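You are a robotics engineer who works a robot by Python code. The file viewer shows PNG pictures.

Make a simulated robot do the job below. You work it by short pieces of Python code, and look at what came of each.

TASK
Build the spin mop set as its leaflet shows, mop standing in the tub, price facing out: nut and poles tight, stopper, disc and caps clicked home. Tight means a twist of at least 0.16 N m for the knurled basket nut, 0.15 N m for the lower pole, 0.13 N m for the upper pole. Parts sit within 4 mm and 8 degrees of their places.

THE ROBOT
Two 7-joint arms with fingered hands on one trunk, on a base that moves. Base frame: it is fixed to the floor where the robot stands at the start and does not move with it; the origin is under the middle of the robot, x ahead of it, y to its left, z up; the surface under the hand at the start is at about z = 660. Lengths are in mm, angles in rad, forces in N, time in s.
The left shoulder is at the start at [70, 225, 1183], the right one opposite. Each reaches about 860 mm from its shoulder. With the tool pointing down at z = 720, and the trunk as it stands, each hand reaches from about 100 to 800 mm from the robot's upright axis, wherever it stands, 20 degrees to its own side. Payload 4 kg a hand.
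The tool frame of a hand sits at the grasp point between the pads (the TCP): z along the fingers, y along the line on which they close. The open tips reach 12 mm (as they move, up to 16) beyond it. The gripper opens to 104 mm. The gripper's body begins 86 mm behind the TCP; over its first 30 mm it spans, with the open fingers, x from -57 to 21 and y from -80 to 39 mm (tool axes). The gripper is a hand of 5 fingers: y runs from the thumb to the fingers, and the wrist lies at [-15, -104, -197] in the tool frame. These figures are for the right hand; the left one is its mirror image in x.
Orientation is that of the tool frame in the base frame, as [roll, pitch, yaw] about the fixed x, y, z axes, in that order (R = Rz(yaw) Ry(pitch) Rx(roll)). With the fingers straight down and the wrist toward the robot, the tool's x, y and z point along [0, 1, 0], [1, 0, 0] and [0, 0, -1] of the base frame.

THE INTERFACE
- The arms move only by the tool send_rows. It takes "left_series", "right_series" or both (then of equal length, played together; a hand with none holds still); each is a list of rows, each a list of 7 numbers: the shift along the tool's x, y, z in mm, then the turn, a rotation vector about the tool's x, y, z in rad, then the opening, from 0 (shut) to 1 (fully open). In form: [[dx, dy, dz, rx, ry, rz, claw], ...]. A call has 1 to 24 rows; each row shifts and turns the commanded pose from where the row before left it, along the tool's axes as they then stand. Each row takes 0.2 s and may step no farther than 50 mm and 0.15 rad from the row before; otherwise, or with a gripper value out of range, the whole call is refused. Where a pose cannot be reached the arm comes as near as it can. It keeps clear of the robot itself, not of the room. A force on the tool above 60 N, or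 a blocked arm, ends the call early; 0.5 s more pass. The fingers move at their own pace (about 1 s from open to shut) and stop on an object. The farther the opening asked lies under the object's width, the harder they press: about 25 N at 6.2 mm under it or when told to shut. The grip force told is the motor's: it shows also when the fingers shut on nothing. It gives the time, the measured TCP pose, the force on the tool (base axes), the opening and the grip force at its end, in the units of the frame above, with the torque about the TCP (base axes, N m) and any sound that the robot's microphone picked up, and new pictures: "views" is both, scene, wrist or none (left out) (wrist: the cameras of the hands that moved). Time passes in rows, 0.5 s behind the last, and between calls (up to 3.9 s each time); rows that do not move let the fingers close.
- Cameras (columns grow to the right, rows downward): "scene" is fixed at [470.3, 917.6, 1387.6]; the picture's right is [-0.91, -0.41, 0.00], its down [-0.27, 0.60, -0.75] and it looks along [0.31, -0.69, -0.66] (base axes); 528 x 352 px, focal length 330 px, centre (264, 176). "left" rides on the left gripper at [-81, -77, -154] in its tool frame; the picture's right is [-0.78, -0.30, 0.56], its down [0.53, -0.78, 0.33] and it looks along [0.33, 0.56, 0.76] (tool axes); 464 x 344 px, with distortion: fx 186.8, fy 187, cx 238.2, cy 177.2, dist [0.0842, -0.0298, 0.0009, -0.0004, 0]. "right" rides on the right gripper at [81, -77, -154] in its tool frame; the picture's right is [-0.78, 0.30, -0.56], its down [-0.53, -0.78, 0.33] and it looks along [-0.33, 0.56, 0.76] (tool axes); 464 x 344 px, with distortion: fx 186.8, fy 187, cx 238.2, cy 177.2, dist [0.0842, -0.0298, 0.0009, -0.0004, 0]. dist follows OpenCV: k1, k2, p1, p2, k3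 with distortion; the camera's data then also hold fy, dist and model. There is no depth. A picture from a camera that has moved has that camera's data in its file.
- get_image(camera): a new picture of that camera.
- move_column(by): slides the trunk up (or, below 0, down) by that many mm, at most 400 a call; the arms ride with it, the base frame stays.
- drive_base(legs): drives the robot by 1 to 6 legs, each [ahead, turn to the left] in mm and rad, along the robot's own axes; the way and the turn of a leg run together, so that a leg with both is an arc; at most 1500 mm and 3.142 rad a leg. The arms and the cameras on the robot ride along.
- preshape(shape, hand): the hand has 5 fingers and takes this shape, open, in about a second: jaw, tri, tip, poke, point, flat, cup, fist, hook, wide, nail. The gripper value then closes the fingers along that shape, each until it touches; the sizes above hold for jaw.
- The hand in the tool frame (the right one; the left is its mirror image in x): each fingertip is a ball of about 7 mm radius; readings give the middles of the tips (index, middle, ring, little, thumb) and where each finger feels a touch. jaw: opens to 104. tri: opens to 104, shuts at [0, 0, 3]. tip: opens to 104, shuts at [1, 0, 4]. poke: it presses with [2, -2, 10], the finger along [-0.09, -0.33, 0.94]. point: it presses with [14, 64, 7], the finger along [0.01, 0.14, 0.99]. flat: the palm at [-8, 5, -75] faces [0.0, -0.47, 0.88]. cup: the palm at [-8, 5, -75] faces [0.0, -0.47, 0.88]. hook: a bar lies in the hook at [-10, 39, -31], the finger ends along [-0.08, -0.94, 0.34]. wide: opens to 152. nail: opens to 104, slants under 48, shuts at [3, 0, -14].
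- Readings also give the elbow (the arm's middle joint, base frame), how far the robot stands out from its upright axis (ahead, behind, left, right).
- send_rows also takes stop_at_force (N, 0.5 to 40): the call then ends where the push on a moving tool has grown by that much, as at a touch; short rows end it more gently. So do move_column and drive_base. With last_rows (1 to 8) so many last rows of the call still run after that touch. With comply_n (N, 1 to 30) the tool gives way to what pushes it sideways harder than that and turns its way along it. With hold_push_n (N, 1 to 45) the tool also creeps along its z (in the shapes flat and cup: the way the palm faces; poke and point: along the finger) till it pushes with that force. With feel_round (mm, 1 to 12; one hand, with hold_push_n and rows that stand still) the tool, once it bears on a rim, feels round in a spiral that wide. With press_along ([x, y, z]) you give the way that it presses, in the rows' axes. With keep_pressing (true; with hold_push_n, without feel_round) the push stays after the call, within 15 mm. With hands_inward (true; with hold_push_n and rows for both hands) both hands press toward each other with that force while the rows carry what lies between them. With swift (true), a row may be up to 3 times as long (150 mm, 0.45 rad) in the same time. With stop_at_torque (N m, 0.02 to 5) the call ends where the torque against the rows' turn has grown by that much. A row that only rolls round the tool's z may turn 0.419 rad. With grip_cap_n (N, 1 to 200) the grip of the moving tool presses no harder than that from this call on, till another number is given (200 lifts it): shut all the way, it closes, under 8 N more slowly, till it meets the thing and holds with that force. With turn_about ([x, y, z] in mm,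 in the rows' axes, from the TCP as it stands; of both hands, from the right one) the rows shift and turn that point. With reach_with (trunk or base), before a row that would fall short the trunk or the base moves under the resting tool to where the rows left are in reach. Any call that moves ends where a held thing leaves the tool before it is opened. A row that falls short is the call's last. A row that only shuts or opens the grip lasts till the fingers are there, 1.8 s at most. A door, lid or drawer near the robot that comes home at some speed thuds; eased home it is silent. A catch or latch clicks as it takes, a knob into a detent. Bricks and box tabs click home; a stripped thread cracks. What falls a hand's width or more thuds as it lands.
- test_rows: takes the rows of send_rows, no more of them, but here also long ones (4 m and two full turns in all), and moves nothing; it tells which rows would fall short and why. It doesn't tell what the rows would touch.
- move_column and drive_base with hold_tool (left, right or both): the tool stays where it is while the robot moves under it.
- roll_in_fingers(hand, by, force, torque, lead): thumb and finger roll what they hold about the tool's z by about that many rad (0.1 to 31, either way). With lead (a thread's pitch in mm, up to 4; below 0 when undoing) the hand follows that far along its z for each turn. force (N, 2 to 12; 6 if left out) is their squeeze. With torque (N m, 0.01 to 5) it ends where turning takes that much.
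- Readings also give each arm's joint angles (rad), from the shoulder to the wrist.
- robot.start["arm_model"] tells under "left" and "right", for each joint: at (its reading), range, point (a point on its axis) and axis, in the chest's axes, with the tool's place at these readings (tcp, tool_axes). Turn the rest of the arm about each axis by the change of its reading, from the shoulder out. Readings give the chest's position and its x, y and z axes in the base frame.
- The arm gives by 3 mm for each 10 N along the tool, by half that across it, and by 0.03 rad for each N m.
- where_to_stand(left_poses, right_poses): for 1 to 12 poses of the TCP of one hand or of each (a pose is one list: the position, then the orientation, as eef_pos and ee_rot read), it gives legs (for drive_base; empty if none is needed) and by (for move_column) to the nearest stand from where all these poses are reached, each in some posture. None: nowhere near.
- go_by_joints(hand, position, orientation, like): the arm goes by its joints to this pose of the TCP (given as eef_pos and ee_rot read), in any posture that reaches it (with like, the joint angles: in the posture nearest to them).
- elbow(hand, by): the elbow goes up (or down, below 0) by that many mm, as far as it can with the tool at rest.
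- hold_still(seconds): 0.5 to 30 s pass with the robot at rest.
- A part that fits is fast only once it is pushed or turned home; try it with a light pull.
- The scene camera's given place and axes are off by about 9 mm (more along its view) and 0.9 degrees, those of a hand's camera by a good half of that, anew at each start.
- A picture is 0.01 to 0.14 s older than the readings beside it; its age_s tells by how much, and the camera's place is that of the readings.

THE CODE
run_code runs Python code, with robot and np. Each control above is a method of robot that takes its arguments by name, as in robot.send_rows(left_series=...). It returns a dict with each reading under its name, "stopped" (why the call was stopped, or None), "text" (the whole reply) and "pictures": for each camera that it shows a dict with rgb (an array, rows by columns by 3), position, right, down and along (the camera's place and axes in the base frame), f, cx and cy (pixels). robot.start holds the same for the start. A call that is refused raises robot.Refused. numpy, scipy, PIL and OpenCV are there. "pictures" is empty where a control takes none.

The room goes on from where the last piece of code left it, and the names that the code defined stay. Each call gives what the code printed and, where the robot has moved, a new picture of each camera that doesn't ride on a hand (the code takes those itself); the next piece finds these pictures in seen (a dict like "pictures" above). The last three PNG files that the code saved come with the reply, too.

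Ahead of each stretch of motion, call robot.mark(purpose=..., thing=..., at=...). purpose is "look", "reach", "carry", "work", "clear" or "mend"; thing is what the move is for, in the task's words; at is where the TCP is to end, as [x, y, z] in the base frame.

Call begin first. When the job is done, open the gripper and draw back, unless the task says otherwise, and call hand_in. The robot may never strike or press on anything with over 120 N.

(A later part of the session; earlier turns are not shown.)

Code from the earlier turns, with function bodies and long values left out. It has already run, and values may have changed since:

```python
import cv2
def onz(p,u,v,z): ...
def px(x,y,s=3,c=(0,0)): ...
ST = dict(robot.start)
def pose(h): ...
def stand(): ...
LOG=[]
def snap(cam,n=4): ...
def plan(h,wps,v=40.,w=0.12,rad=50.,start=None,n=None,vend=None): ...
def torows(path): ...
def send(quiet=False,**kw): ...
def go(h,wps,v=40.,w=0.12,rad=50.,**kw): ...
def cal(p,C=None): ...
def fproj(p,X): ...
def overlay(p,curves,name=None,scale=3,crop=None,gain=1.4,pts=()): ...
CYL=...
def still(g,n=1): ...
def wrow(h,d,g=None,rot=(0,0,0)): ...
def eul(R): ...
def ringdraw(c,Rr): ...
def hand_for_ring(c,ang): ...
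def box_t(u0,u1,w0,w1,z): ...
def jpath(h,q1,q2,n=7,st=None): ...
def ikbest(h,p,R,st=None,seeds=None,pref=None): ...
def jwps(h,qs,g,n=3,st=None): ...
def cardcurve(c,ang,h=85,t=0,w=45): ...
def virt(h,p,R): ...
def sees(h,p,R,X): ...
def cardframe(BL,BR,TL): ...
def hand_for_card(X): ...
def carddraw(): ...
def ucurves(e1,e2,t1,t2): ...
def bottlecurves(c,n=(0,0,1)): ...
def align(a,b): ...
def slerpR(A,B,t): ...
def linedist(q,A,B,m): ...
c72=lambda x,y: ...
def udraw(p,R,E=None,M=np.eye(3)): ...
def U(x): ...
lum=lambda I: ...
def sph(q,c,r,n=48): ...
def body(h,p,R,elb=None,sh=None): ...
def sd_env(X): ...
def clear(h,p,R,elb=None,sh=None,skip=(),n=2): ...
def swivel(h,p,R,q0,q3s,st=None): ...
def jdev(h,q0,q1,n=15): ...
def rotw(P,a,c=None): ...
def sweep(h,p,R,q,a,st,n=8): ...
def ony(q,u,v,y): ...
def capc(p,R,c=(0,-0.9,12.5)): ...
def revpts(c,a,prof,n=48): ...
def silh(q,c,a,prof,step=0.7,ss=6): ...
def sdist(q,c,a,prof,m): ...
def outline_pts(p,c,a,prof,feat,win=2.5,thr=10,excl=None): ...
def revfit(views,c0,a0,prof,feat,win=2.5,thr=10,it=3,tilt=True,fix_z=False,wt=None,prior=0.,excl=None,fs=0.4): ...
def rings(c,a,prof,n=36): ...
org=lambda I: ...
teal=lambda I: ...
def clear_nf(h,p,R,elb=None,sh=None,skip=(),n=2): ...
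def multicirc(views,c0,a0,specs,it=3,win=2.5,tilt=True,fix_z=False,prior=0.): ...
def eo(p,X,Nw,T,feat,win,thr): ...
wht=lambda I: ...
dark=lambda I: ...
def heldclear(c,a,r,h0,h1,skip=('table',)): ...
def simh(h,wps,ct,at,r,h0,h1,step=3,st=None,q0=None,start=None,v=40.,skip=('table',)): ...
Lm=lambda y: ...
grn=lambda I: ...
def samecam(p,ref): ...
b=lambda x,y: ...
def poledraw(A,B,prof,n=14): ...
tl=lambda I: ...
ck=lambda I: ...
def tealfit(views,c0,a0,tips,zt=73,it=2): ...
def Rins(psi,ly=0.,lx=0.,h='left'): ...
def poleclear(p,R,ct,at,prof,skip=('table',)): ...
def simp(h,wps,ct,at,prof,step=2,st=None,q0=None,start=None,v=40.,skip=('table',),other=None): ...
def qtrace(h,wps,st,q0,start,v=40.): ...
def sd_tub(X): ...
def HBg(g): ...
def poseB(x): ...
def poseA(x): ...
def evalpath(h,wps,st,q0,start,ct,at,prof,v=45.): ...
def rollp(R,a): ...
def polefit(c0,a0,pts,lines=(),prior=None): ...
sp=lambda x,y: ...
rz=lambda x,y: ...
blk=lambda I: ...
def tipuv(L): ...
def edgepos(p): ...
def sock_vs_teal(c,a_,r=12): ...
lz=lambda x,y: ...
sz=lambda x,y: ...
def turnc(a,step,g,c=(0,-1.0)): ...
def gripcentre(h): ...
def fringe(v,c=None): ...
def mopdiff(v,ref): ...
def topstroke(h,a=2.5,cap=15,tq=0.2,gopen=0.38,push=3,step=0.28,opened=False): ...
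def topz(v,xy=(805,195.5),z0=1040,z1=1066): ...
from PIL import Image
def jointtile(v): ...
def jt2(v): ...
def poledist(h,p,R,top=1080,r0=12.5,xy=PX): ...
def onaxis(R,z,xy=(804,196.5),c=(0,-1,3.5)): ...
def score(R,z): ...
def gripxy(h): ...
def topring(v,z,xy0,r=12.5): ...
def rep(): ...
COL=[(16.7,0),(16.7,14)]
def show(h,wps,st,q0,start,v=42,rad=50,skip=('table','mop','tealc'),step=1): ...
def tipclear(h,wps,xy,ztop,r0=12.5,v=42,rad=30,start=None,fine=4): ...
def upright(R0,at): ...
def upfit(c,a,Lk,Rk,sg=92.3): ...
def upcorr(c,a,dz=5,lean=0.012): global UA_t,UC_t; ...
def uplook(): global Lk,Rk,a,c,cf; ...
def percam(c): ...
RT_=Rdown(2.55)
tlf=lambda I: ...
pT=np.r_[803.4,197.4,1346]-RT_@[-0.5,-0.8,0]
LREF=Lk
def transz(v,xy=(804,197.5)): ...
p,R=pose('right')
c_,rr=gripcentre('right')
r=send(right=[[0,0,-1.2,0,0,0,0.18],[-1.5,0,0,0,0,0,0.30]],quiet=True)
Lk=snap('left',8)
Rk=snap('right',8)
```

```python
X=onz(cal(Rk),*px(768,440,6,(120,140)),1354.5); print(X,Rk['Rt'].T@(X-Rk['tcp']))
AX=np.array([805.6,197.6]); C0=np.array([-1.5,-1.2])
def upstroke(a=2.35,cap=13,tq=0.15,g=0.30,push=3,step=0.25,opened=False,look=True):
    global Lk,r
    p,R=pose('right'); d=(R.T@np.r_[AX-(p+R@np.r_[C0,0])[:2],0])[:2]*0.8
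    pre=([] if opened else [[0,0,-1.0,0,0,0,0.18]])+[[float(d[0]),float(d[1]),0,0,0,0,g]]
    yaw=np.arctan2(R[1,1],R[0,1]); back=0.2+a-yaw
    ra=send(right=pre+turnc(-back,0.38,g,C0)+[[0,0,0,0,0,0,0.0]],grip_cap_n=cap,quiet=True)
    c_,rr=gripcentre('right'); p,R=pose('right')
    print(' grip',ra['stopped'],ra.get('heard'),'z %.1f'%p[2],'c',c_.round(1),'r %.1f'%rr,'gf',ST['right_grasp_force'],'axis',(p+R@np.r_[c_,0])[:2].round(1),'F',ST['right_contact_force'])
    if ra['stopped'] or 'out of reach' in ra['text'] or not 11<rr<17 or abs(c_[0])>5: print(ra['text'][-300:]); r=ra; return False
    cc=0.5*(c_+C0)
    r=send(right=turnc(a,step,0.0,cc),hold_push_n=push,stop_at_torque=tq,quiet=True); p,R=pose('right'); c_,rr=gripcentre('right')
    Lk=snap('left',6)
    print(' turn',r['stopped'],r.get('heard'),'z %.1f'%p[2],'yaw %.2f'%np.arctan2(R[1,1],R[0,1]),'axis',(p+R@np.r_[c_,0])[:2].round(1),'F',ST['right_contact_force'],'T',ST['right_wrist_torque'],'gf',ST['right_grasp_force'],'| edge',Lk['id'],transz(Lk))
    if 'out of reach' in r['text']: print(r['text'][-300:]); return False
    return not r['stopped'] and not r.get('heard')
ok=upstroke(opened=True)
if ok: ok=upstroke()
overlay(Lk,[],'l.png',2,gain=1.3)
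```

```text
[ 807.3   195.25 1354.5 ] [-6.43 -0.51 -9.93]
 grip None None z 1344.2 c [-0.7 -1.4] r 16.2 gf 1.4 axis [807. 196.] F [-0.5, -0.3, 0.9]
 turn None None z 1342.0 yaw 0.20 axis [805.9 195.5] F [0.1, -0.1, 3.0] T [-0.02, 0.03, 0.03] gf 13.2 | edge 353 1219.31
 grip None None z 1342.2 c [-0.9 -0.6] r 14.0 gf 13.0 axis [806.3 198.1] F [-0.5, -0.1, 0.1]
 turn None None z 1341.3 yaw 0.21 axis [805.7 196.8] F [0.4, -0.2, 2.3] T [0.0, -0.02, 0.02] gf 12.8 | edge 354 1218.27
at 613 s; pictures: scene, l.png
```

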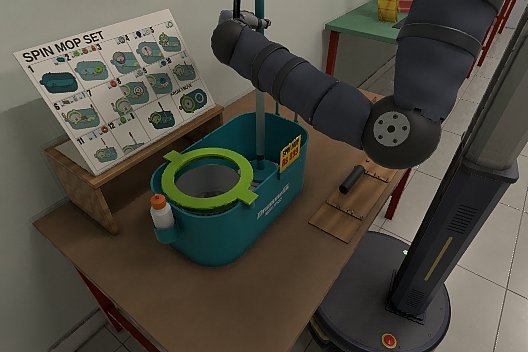

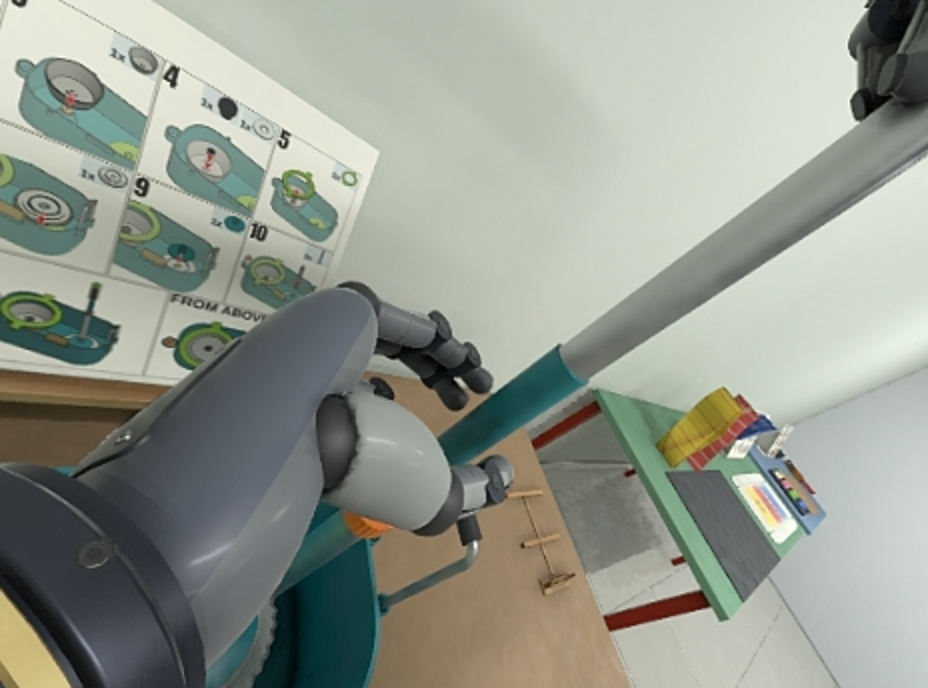

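```python
for k in range(2):
    if not upstroke(): break
def crops(ids,box,s,name,gain=1.4):
    t=[np.asarray(overlay(LOG[i],[],None,s,crop=box,gain=gain)) for i in ids]; Image.fromarray(np.hstack(t)).save(name)
crops([347,351,354,Lk['id']],(262,158,308,204),8,'l.png'); crops([347,351,354,Lk['id']],(100,245,205,344),3,'l2.png',1.8)
```

```text
grip None None z 1341.4 c [-1.4 -0.8] r 14.4 gf 8.9 axis [804.4 195.8] F [-0.4, -0.1, 0.1]
 turn None None z 1340.3 yaw 0.20 axis [806.6 197.3] F [0.3, 0.0, 2.8] T [-0.05, 0.0, 0.02] gf 12.6 | edge 355 1217.53
 grip None None z 1339.9 c [-2.3 -2.4] r 15.1 gf 6.1 axis [806.2 197.3] F [-0.3, -0.6, -0.4]
 turn None None z 1337.8 yaw 0.20 axis [806.6 197.7] F [0.3, -0.4, 3.2] T [0.0, -0.06, 0.01] gf 12.8 | edge 356 1216.77
at 626 s; pictures: scene, l.png, l2.png
```

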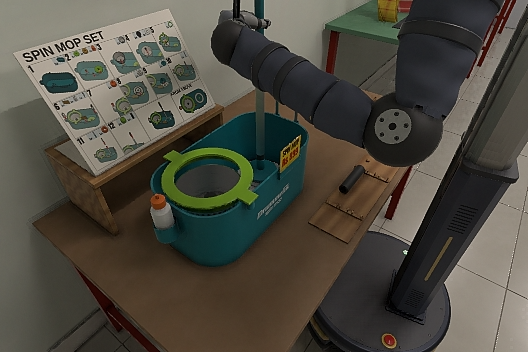

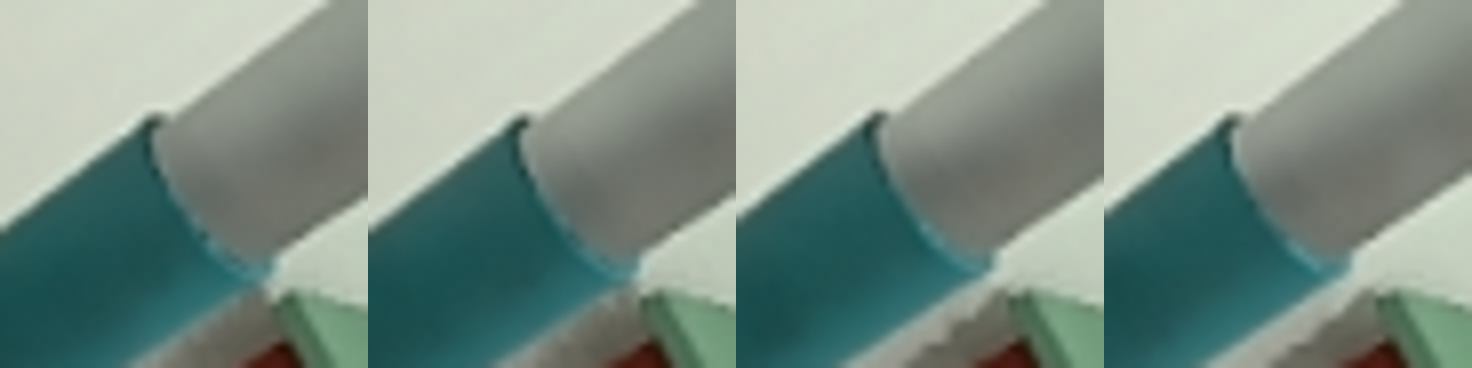

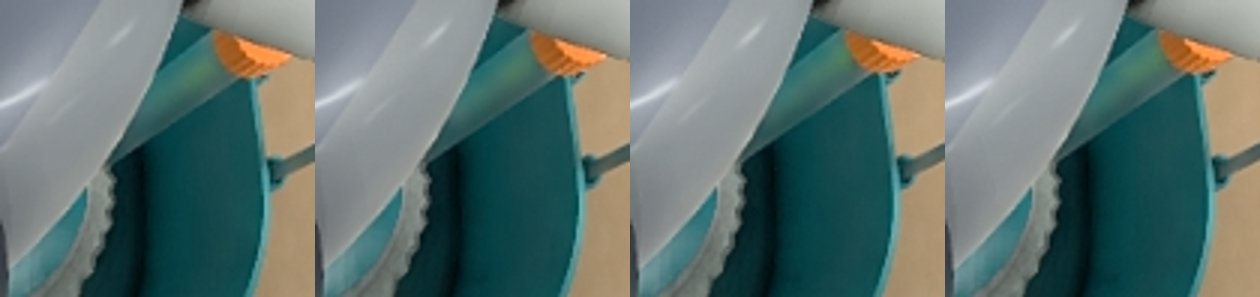

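```python
CYL['pole']=(np.array([804.3,197.5,0.]),12.5,1352)
RH_=Rins(-1.8,0.2); pHold=np.r_[804.2,197.6,998]-RH_@[0,-1.5,3.5]
pl,Rl=pose('left')
wl=[(np.r_[pHold[:2],1120],RH_,0.52),(np.r_[pHold[:2],1025],RH_,0.52),(pHold,RH_,0.4)]
show('left',wl,stand(),ST['left_joint angles'],None,v=25,step=3); print(tipclear('left',wl,(804,197.5),1352,12.5))
def upstroke(a=2.35,cap=13,tq=0.15,g=0.30,push=3,step=0.25,opened=False,wl=None,edge=True):
    global Lk,r
    p,R=pose('right'); d=(R.T@np.r_[AX-(p+R@np.r_[C0,0])[:2],0])[:2]*0.8
    pre=([] if opened else [[0,0,-1.9,0,0,0,0.18]])+[[float(d[0]),float(d[1]),0,0,0,0,g]]
    yaw=np.arctan2(R[1,1],R[0,1]); back=0.2+a-yaw
    rows=pre+turnc(-back,0.38,g,C0)+[[0,0,0,0,0,0,0.0]]; kw={}
    if wl is not None: kw['left']=torows(plan('left',wl,n=len(rows)))
    ra=send(right=rows,grip_cap_n=cap,quiet=True,**kw)
    c_,rr=gripcentre('right'); p,R=pose('right')
    print(' grip',ra['stopped'],ra.get('heard'),'z %.1f'%p[2],'c',c_.round(1),'r %.1f'%rr,'gf',ST['right_grasp_force'],'axis',(p+R@np.r_[c_,0])[:2].round(1),'F',ST['right_contact_force'],'FL',ST['left_contact_force'])
    if ra['stopped'] or 'out of reach' in ra['text'] or not 11<rr<17.5 or abs(c_[0])>5: print(ra['text'][-300:]); r=ra; return False
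    cc=0.5*(c_+C0)
    r=send(right=turnc(a,step,0.0,cc),hold_push_n=push,stop_at_torque=tq,quiet=True); p,R=pose('right'); c_,rr=gripcentre('right')
    Lk=snap('left',6)
    print(' turn',r['stopped'],r.get('heard'),'z %.1f'%p[2],'yaw %.2f'%np.arctan2(R[1,1],R[0,1]),'axis',(p+R@np.r_[c_,0])[:2].round(1),'F',ST['right_contact_force'],'T',ST['right_wrist_torque'],'gf',ST['right_grasp_force'],'| pic',Lk['id'],transz(Lk) if edge else '')
    if 'out of reach' in r['text']: print(r['text'][-300:]); return False
    return not r['stopped'] and not r.get('heard')
upstroke(wl=wl,edge=False); print(pose('left')[0])
overlay(Lk,rings([804,197.5,1047.5],[0,0,1.],COL+[(10,14),(10,18),(10,164),(12.5,-60),(12.5,-150)]),'l.png',3,gain=1.3)
```

```text
[ 807.  205. 1161.] e=0.0 [ 0.    0.57 -0.21  1.88  1.75 -0.85  0.28] [(30, 'fing', 'pole')]
[ 806.  201. 1102.] e=0.0 [-0.03  0.47 -0.21  1.72  1.81 -0.88  0.02] [(26, 'fing', 'pole')]
[ 806.  201. 1027.] e=0.0 [-0.02  0.36 -0.21  1.46  1.87 -0.96 -0.25] [(26, 'fing', 'pole')]
[806. 201. 999.] e=0.0 [ 0.    0.33 -0.2   1.34  1.89 -0.99 -0.35] [(26, 'fing', 'pole')]
2.0
 grip None None z 1337.3 c [-3.4 -1.4] r 14.3 gf 6.8 axis [807.3 199.6] F [-0.1, -1.2, 1.2] FL [0.1, 0.2, -0.2]
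 turn None None z 1337.6 yaw 0.20 axis [806.8 198.5] F [-0.4, -0.2, 3.1] T [-0.03, -0.02, 0.02] gf 12.9 | pic 357 
[806.6 201.4 999.3]
at 632 s; pictures: scene, l.png
```

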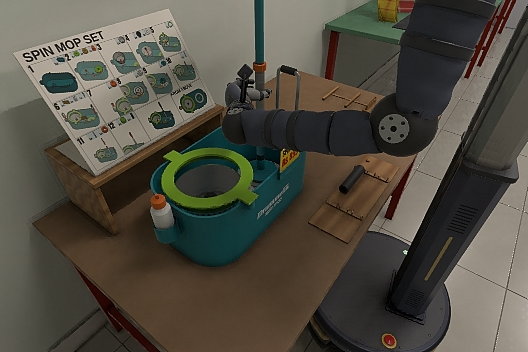

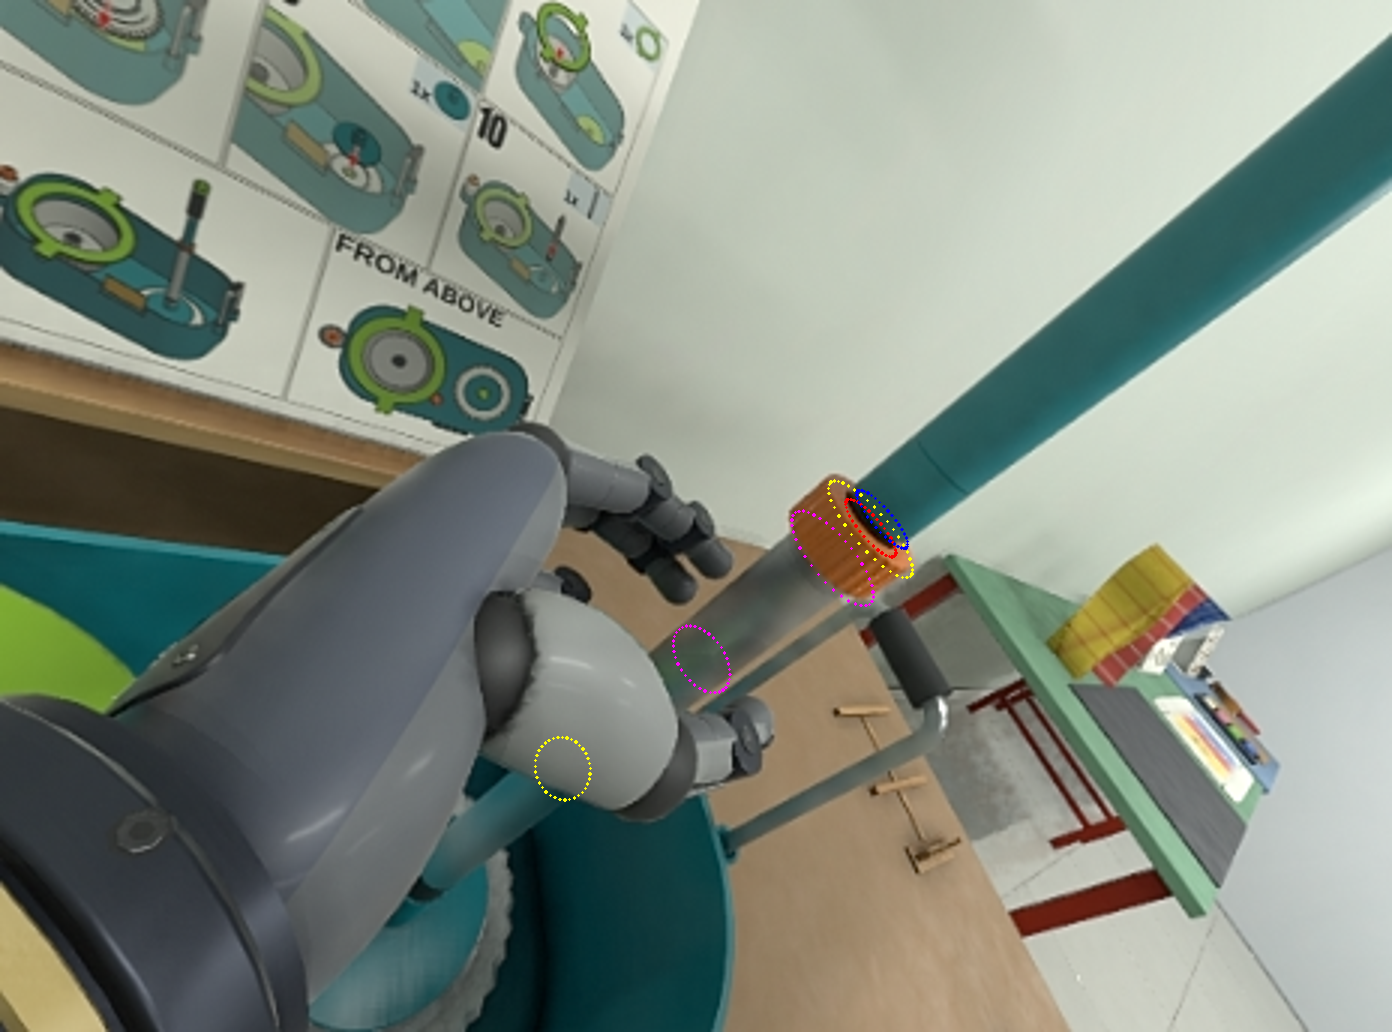

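```python
LREF=Lk
def prof_(v,rad,z,feat,xy=(804.6,197.5)):
    q=cal(samecam(v,LREF)); d=q['position'][:2]-xy; d/=np.linalg.norm(d); t=np.array([-d[1],d[0]]); I=0
    for k in (-2,0,2):
        X=np.c_[np.tile(np.array(xy)+k*t+rad*d,(len(z),1)),z]; uv=fproj(q,X).astype(np.float32); I=I+feat(cv2.remap(np.asarray(v['rgb'],np.float32),uv[None,:,0],uv[None,:,1],cv2.INTER_CUBIC)[0])
    return I
def gapz(v):
    z=np.arange(1074,1092,0.1); I=prof_(v,10,z,lum); I=I-cv2.GaussianBlur(I[None],(0,0),15)[0]; seam=z[15+I[15:-15].argmin()]
    z=np.arange(1042,1054,0.1); I=prof_(v,16.7,z,org); g=I[12:]-I[:-12]; cb=z[g.argmax()]+0.6
    return round(float(seam),1),round(float(cb),1),round(float(seam-cb),1)
print(gapz(Lk)); ids=[Lk['id']]
for k in range(3):
    ok=upstroke(edge=False); print('   gap',gapz(Lk)); ids.append(Lk['id'])
    if not ok: break
crops(ids,(262,140,326,204),6,'l.png')
```

```text
(1086.2, 1047.9, 38.3)
 grip None None z 1336.3 c [-1.5 -0.4] r 13.8 gf 12.8 axis [806.5 197.7] F [-0.1, -0.8, -0.1] FL [0.6, -0.9, 0.3]
 turn None None z 1335.4 yaw 0.20 axis [805.2 199.1] F [-0.8, -0.8, 2.5] T [-0.02, 0.02, -0.01] gf 13.0 | pic 358 
   gap (1085.5, 1047.8, 37.7)
 grip None None z 1335.5 c [-1.5 -0.4] r 13.8 gf 8.9 axis [804.6 195.5] F [-0.5, 0.3, -0.3] FL [0.0, 0.3, 0.3]
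 turn None None z 1336.2 yaw 0.20 axis [804.4 195.8] F [0.1, 0.8, 2.6] T [0.0, 0.02, -0.01] gf 13.0 | pic 359 
   gap (1085.4, 1048.8, 36.6)
 grip None None z 1335.2 c [-1.3 -0.2] r 13.9 gf 9.3 axis [805.8 196. ] F [0.7, 0.6, 0.3] FL [0.5, -0.8, -0.8]
 turn None None z 1334.1 yaw 0.20 axis [805.7 197.8] F [-0.4, 0.7, 3.2] T [-0.04, 0.03, 0.03] gf 13.3 | pic 360 
   gap (1084.5, 1048.2, 36.3)
at 650 s; pictures: scene, l.png
```

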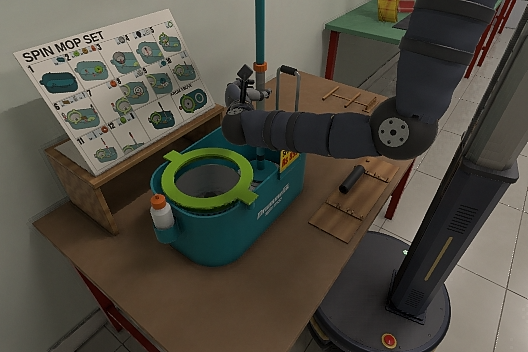

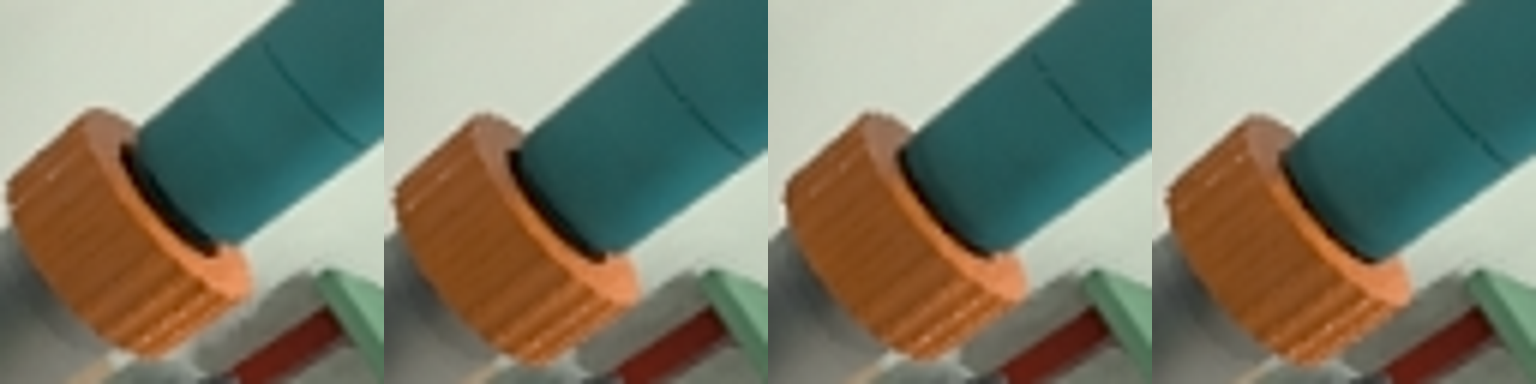

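```python
ids=[Lk['id']]
for k in range(2):
    ok=upstroke(edge=False); print('   gap',gapz(Lk)); ids.append(Lk['id'])
    if not ok: break
crops(ids,(262,140,326,204),7,'l.png'); crops(ids,(100,270,185,344),5,'l2.png',1.8)
```

```text
grip None None z 1334.8 c [-5.2 -1.2] r 13.8 gf 9.3 axis [805.9 199. ] F [0.7, 0.6, 0.6] FL [0.1, 0.1, 0.1]
w a turn about the tool's z of: [4.189, -1.047]
trunk travel left (down, up): [-930.0, 10.0]
robot x, y, heading: [364.2, 126.3, -0.016]
stands out: [597.0, 270.0, 393.0, 308.0]
chest position: [359.8, 122.7, 1437.5]
chest axes: [[0.9998, -0.0186, -0.0001], [0.0186, 0.9998, 0.0], [0.0001, 0.0, 1.0]]
   gap (1084.5, 1048.2, 36.3)
at 655 s; pictures: scene, l.png, l2.png
```

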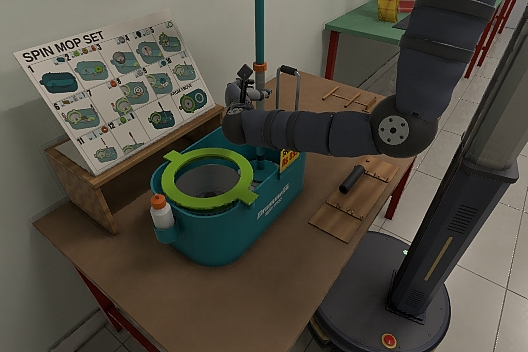

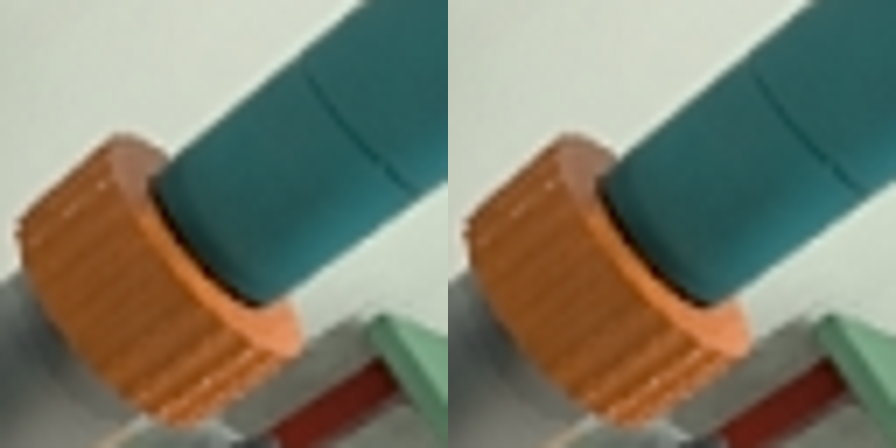

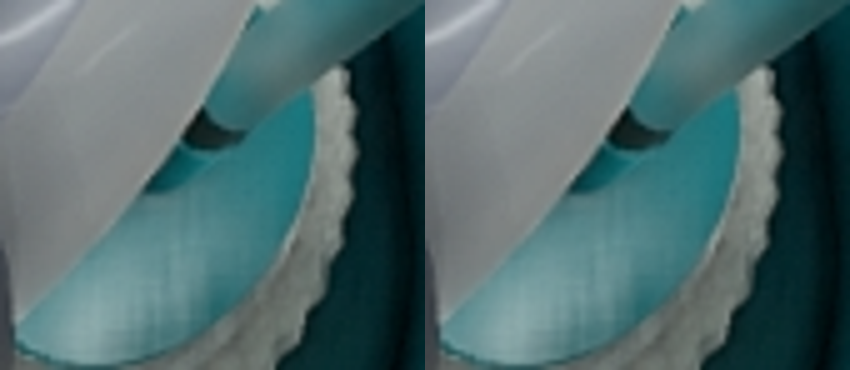

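```python
g_=gripxy('right'); print(g_,ST['right_fingertips'],ST['right_touch'])
ang=g_[2]; opp=(ang[2]+180-ang[1])%360; V=(ang[0]-ang[1])%360; print('opp from middle',opp,'V',V)
if 8<opp<V-8:
    c_,rr=gripcentre('right')
    r=send(right=turnc(2.35,0.25,0.0,c_+[0.7,0]),hold_push_n=3,stop_at_torque=0.15,quiet=True); p,R=pose('right'); c_,rr=gripcentre('right')
    Lk=snap('left',6)
    print(' turn',r['stopped'],r.get('heard'),'z %.1f'%p[2],'yaw %.2f'%np.arctan2(R[1,1],R[0,1]),c_,'axis',(p+R@np.r_[c_,0])[:2].round(1),'F',ST['right_contact_force'],'T',ST['right_wrist_torque'],'gf',ST['right_grasp_force'],gapz(Lk))
```

```text
(array([805.89, 199.02]), np.float64(13.754293877664054), array([-150.,  128.,  -55.]), array([1332. , 1330.7, 1332.3])) [[7.1, 5.0, 2.8], [-9.5, 11.8, 4.1], [-25.2, -7.4, -58.8], [-35.9, -8.1, -63.5], [0.0, -14.0, 2.5]] [[2.9, 2.9, 2.8], [-7.4, 8.4, 4.6], None, None, [-1.7, -10.0, 2.7]]
opp from middle 357.0 V 82.0
at 655 s; pictures: none, as the robot has not moved
```

```python
r=send(right=[[0,0,-0.8,0,0,0,0.2],[-3.0,0,0,0,0,0,0.28]],quiet=True); print(r['stopped'],r.get('heard'))
Lk=snap('left',10); Rk=snap('right',8); print(Lk['id'],Rk['id'],gapz(Lk))
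cf=revfit([Lk],[804.6,197.5,1048],[0,0,1],COL,org,tilt=False,thr=10,win=2); print(cf)
cf2=revfit([Lk],[804.6,197.5,1047],[0,0,1],COL,org,tilt=False,fix_z=True,thr=10,win=2); print(cf2)
tf=revfit([Lk],[804.6,197.5,1064],[0,0,1],[(10,0),(10,150)],tl,tilt=False,fix_z=True,thr=10,win=2); print(tf)
p,R=pose('left'); 
for t in (cf,cf2,tf): print(R.T@(np.r_[t[0][:2],998]-p))
overlay(Rk,rings([805.6,197.6,1349],[0,0,1.],[(8.7,0),(8.7,-30)]),'r.png',10,crop=(205,175,275,245))
overlay(Lk,rings(cf[0],[0,0,1.],COL+[(12.5,-20),(12.5,-45)]),'l.png',8,crop=(200,140,326,260))
```

```text
None None
361 362 (1084.3, 1047.6, 36.7)
(array([ 804.17,  199.67, 1048.45]), array([0., 0., 1.]), [(83, 0.22, 0.04)])
(array([ 804.88,  196.58, 1047.  ]), array([0., 0., 1.]), [(81, 0.22, 0.21)])
(array([ 804.48,  194.73, 1064.  ]), array([0., 0., 1.]), [(221, 0.45, 0.2)])
[-0.83 -2.71  2.06]
[-1.4  -1.32  4.86]
[-1.78 -1.29  6.72]
at 657 s; pictures: scene, r.png, l.png
```

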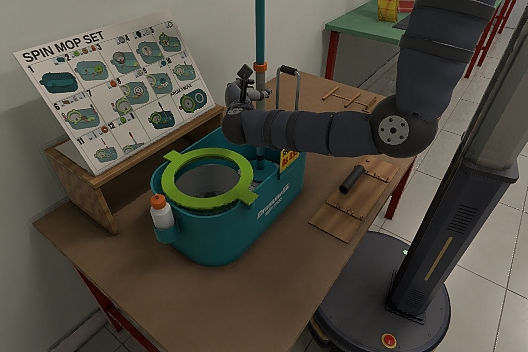

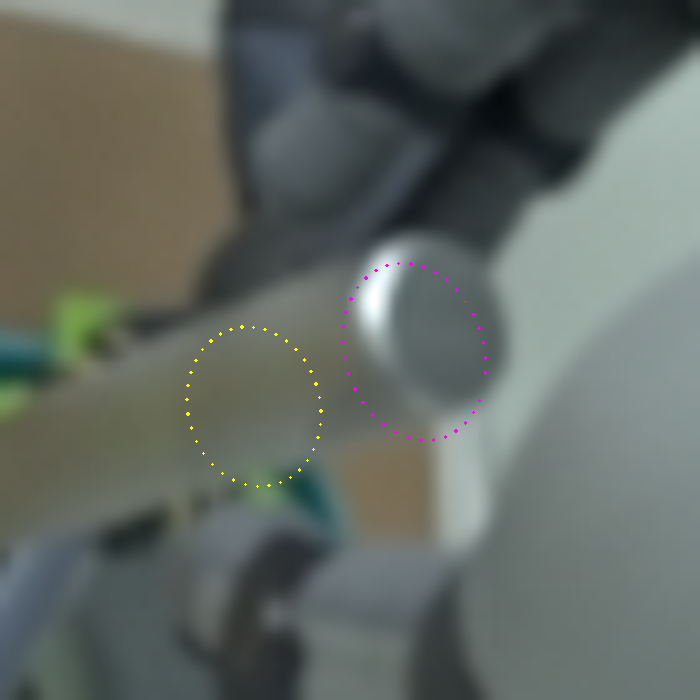

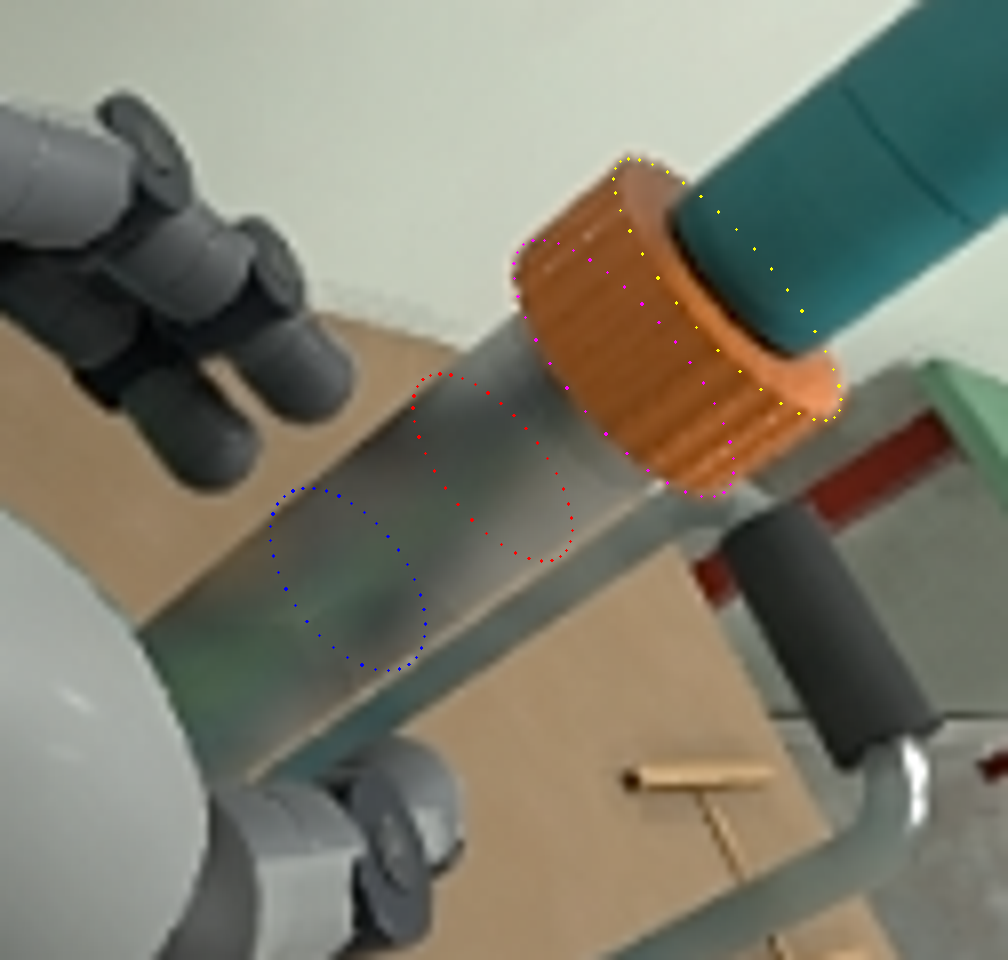

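```python
X=onz(cal(Rk),*px(432,328,10,(205,175)),1350.5); print(X,Rk['Rt'].T@(X-Rk['tcp']))
prev=Lk
r=send(left=[[0,0,0.4,0,0,0,0.3],[0,0,0,0,0,0,0.0]]+still(0.0,5),grip_cap_n=20,quiet=True)
print(r['stopped'],r.get('heard'),ST['left_mean force'],ST['left_wrist_torque'],ST['left_grasp_force'],ST['left_fingertips'],ST['left_touch'])
Lk=snap('left',8); Rk2=snap('right',8)
A=overlay(Rk,[],None,10,crop=(205,175,275,245)); B=overlay(Rk2,[],None,10,crop=(205,175,275,245)); Image.fromarray(np.hstack([A,B])).save('r.png')
crops([prev['id'],Lk['id']],(200,140,326,260),6,'l.png')
```

```text
[ 803.8   198.95 1350.5 ] [  0.01   1.49 -15.7 ]
None None [-0.54, 0.12, 0.47] [0.01, -0.03, 0.02] 20.1 [[-8.6, 16.3, 4.0], [8.7, 17.4, 2.7], [24.5, -5.1, -65.5], [36.9, -5.4, -71.1], [-0.6, -16.8, 2.6]] [[-7.4, 12.2, 2.9], [9.2, 12.0, 2.9], None, None, [-0.4, -12.0, 1.7]]
at 659 s; pictures: scene, r.png, l.png
```

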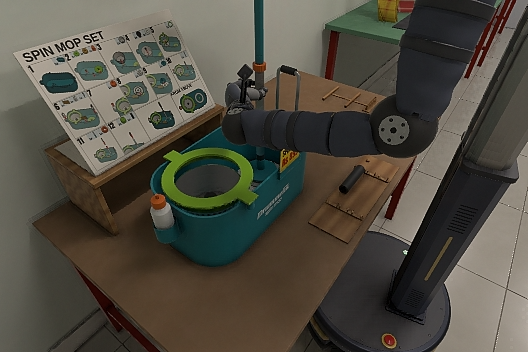

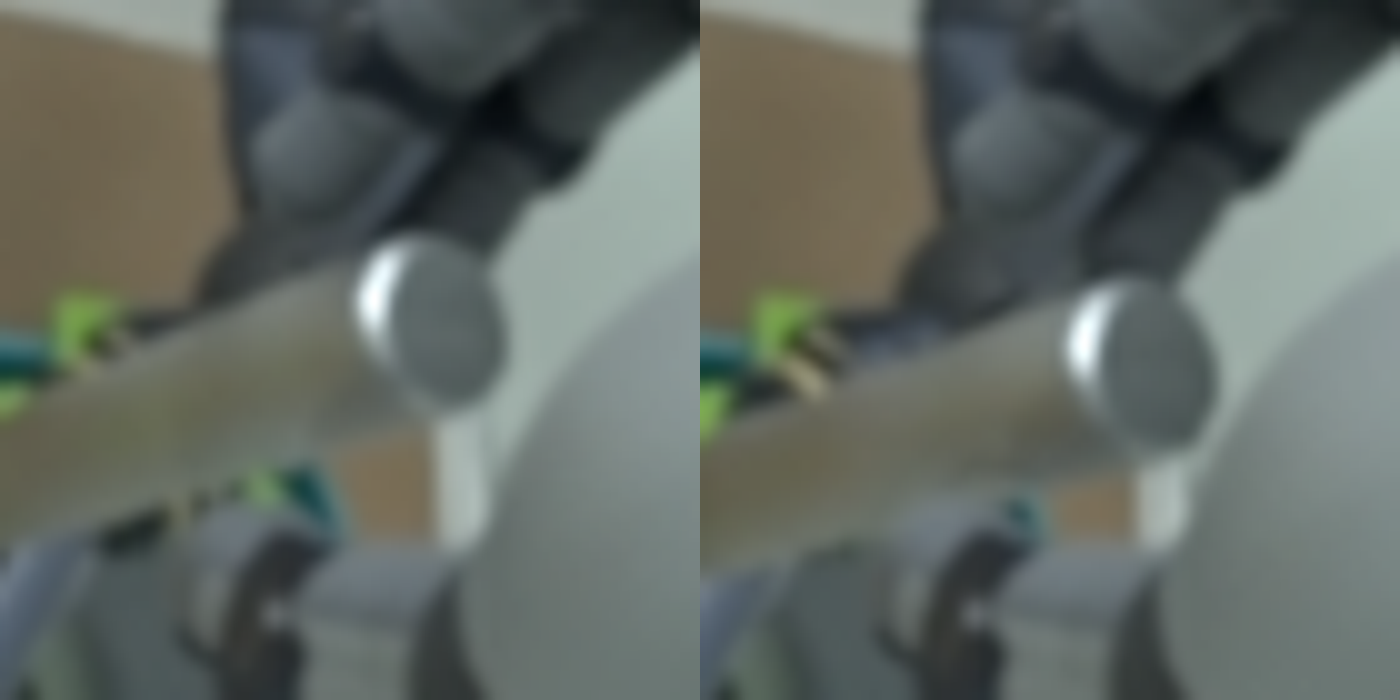

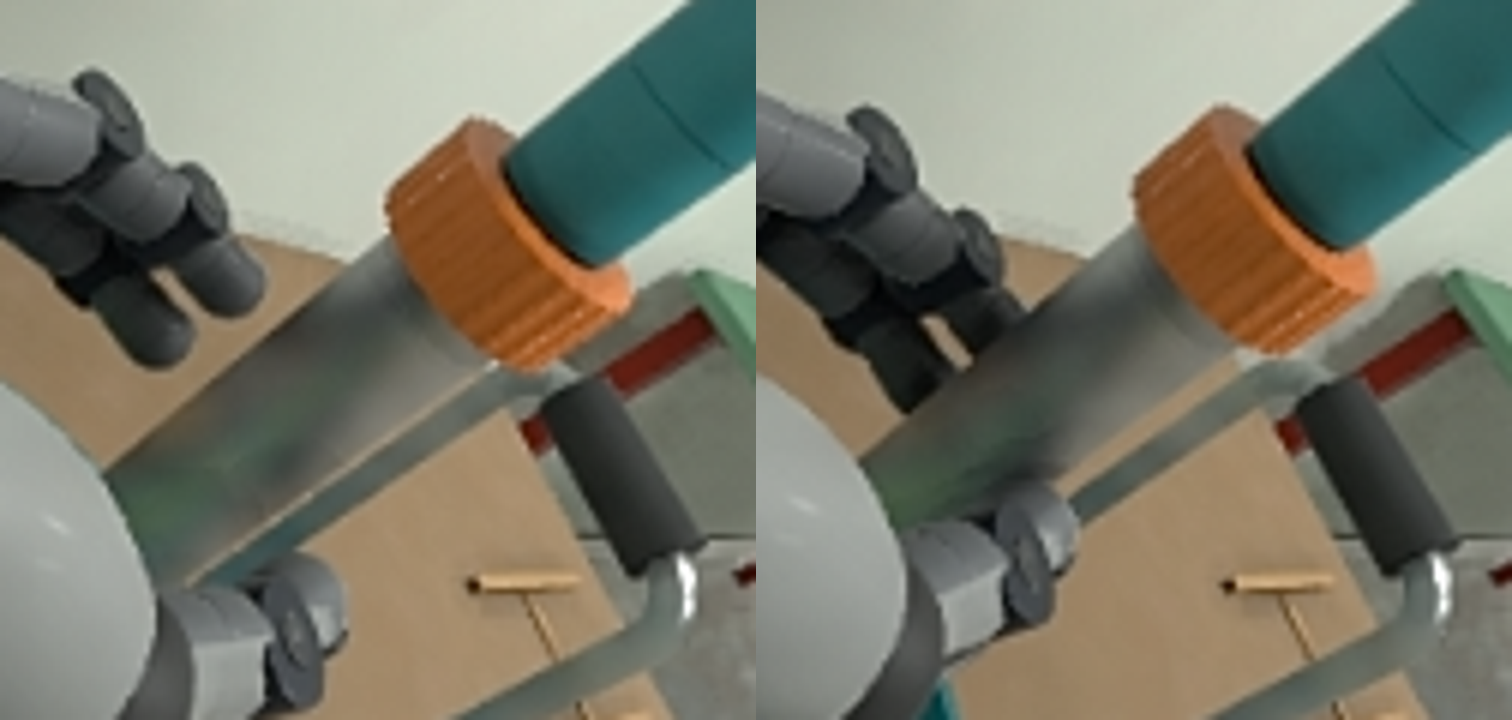

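```python
r=send(left=[[0,-1.0,0,0,0,0,0.0],[0,-0.9,0,0,0,0,0.0]]+still(0.0,1),right=[[0.3,0.7,0,0,0,0,0.28],[0.3,0.7,0,0,0,0,0.28]]+still(0.28,1),quiet=True); print(r['stopped'],r.get('heard'),ST['left_contact_force'],ST['left_wrist_torque'])
Rk=snap('right',8)
def topin(Rk,z=1350.3):
    I=lum(np.asarray(Rk['rgb'],float)); 
    A=cv2.GaussianBlur(I,(0,0),1.0)[195:222,232:256]; v,u=np.unravel_index(A.argmax(),A.shape); w=np.clip(A-A.max()*0.85,0,None); vv,uu=np.indices(A.shape); u,v=(w*uu).sum()/w.sum()+232,(w*vv).sum()/w.sum()+195
    return u,v
print(topin(LOG[362]),topin(Rk2),topin(Rk))
du=np.array(topin(Rk))-np.array(topin(LOG[362])); X=onz(cal(Rk),*(np.array(px(432,328,10,(205,175)))+du),1350.5); ct=Rk['Rt'].T@(X-Rk['tcp']); print(X,ct)
d=np.clip(ct[:2]-C0,-3,3)*0.8
r=send(right=[[float(d[0]),float(d[1]),0,0,0,0,0.2],[0,0,0,0,0,0,0.0]],grip_cap_n=16,quiet=True)
c_,rr=gripcentre('right'); p,R=pose('right'); print(c_,rr,gripxy('right'),ST['right_contact_force'],ST['left_contact_force'])
```

```text
None None [-0.4, 0.2, 1.2] [0.01, -0.03, -0.01]
(np.float64(242.1235060090211), np.float64(203.80398518095694)) (np.float64(242.99719553269756), np.float64(208.24746061064548)) (np.float64(242.46632194173242), np.float64(205.6327203254698))
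[ 804.56  197.09 1350.5 ] [  0.41  -1.12 -14.8 ]
[-2.83 -2.9 ] 16.576465576622944 (array([806.49, 198.78]), np.float64(16.577264425189387), array([-167.,  124.,  -46.]), array([1332.2, 1331.2, 1333. ])) [-0.6, 0.6, 0.4] [1.1, -0.2, 1.5]
at 661 s; pictures: scene
```

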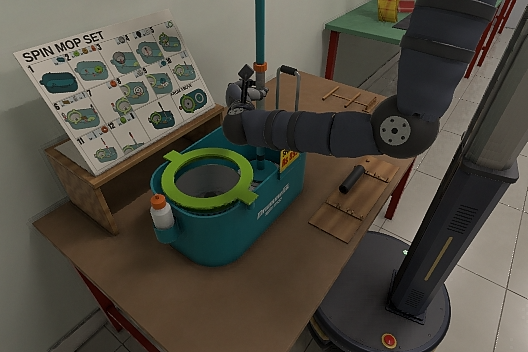

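```python
def rep2():
    global Lk
    p,R=pose('right'); c_,rr=gripcentre('right'); Lk=snap('left',6)
    print(r['stopped'],r.get('heard'),'z %.1f'%p[2],'yaw %.2f'%np.arctan2(R[1,1],R[0,1]),c_.round(1),gripxy('right')[2],'axis',(p+R@np.r_[c_,0])[:2].round(1),'F',ST['right_contact_force'],'T',ST['right_wrist_torque'],'gf',ST['right_grasp_force'],'| L',ST['left_contact_force'],ST['left_wrist_torque'],'gap',gapz(Lk))
r=send(right=still(0.0,2)+turnc(2.35,0.2,0.0,C0),hold_push_n=2,stop_at_torque=0.12,quiet=True); rep2()
if not r['stopped']:
    AX=np.array([805.6,197.6]); ok=upstroke(cap=16,tq=0.12,push=2,step=0.2,edge=False); rep2()
crops([361,Lk['id']],(262,140,326,204),7,'l.png')
```

```text
None None z 1335.8 yaw 0.20 [-1.6 -1.5] [  64.  -22. -179.] axis [804.9 198. ] F [-0.3, 0.0, 0.4] T [-0.03, -0.01, 0.02] gf 12.6 | L [-0.4, -0.7, 0.1] [0.0, 0.01, -0.01] gap (1084.0, 1047.9, 36.1)
 grip None None z 1335.6 c [-3.8 -1.8] r 15.5 gf 7.5 axis [806.1 198.7] F [-0.2, -0.2, 0.4] FL [0.4, 0.5, 0.9]
 turn None None z 1334.8 yaw 0.21 axis [805.8 197.5] F [-1.5, -0.3, 1.2] T [-0.03, -0.02, 0.09] gf 16.0 | pic 367 
None None z 1334.8 yaw 0.21 [-4.3 -0.4] [  81.   -9. -175.] axis [805.8 197.5] F [-1.5, -0.3, 1.2] T [-0.03, -0.02, 0.09] gf 16.0 | L [3.4, -0.5, -1.0] [0.01, 0.04, 0.0] gap (1083.6, 1048.1, 35.5)
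at 671 s; pictures: scene, l.png
```

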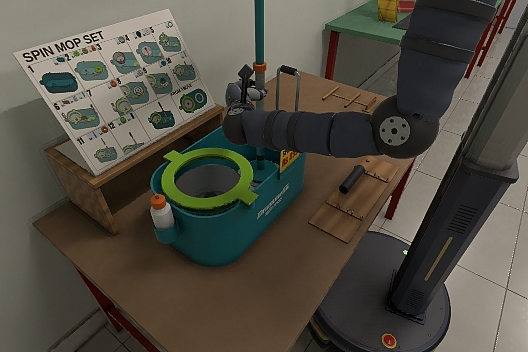

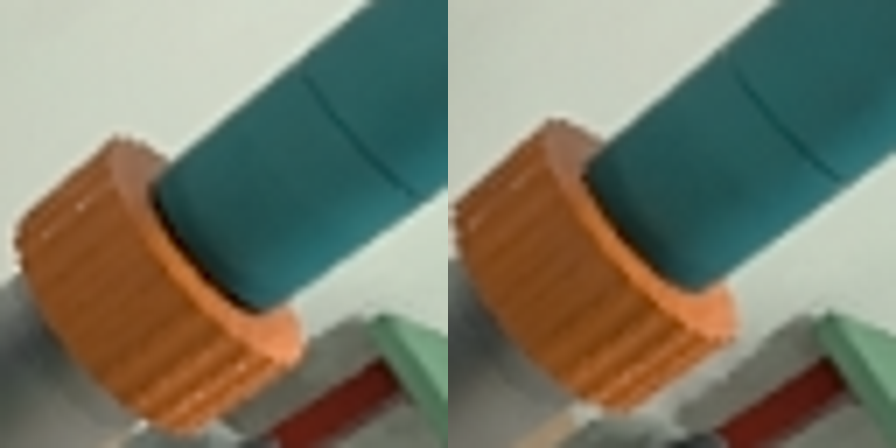

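```python
r=send(right=[[0,0,-0.6,0,0,0,0.18],[-1.0,0,0,0,0,0,0.28]]+turnc(-1.4,0.35,0.28,C0),quiet=True); print(r['stopped'],r.get('heard'),ST['left_contact_force'],ST['left_wrist_torque'],ST['left_fingertips'])
Rk=snap('right',8); Lk=snap('left',6); print(Rk['id'],Lk['id'],gapz(Lk))
overlay(Rk,rings(np.r_[(Rk['tcp']+Rk['Rt']@np.r_[C0,0])[:2],1349.3],[0,0,1.],[(8.7,0),(8.7,-30)]),'r.png',10,crop=(205,175,275,245))
crops([361,Lk['id']],(200,140,326,260),6,'l.png')
```

```text
None None [-0.4, 0.0, 0.3] [0.02, -0.01, -0.03] [[-8.8, 16.1, 2.8], [7.6, 18.0, 3.0], [24.8, -3.4, -64.6], [36.9, -5.4, -71.1], [0.1, -17.4, 1.3]]
369 370 (1083.6, 1047.9, 35.7)
at 674 s; pictures: scene, r.png, l.png
```

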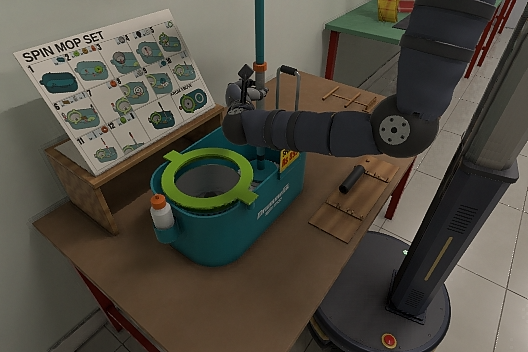

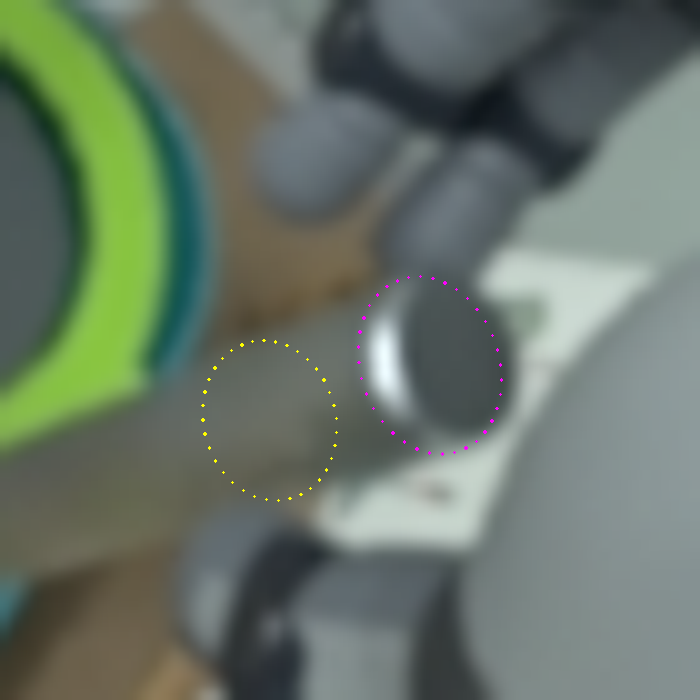

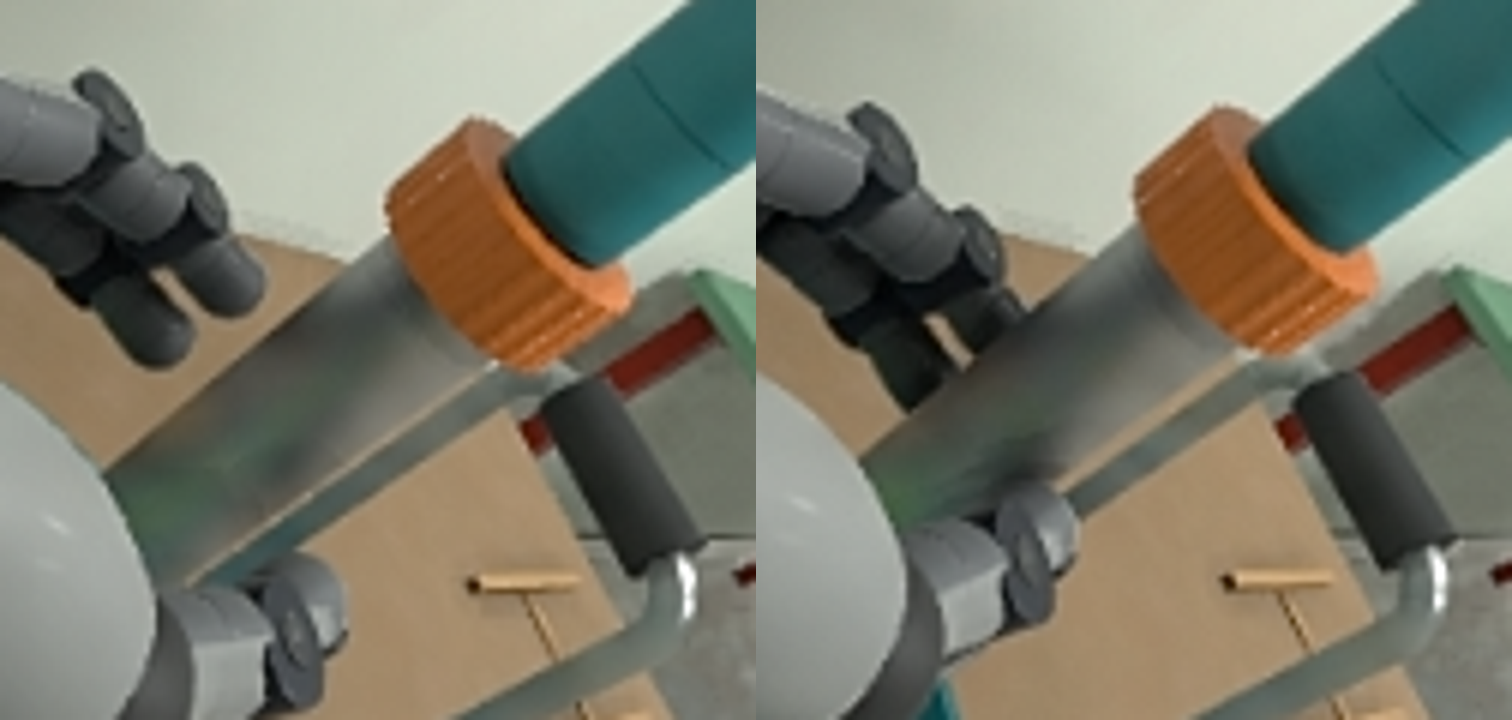

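```python
r=send(right=[[-1.8,0,0,0,0,0,0.2],[0,0,0,0,0,0,0.0]]+still(0.0,6),left=still(0.0,8),grip_cap_n=24,quiet=True); rep2()
c_,rr=gripcentre('right')
if abs(c_[0])<3.5 and np.linalg.norm(ST['left_contact_force'][:2])<3:
    r=send(right=turnc(1.2,0.06,0.0,0.5*(c_+C0))+still(0.0,1),stop_at_torque=0.14,quiet=True); rep2()
crops([370,Lk['id']],(200,140,326,260),6,'l.png')
```

```text
None None z 1334.4 yaw 1.61 [ 3.8 -2. ] [120.  -7. -66.] axis [801.7 196. ] F [1.6, 0.0, 0.3] T [0.07, 0.09, 0.0] gf 21.9 | L [-1.1, -0.1, 0.1] [0.01, -0.07, 0.11] gap (1083.7, 1047.9, 35.8)
at 677 s; pictures: scene, l.png
```

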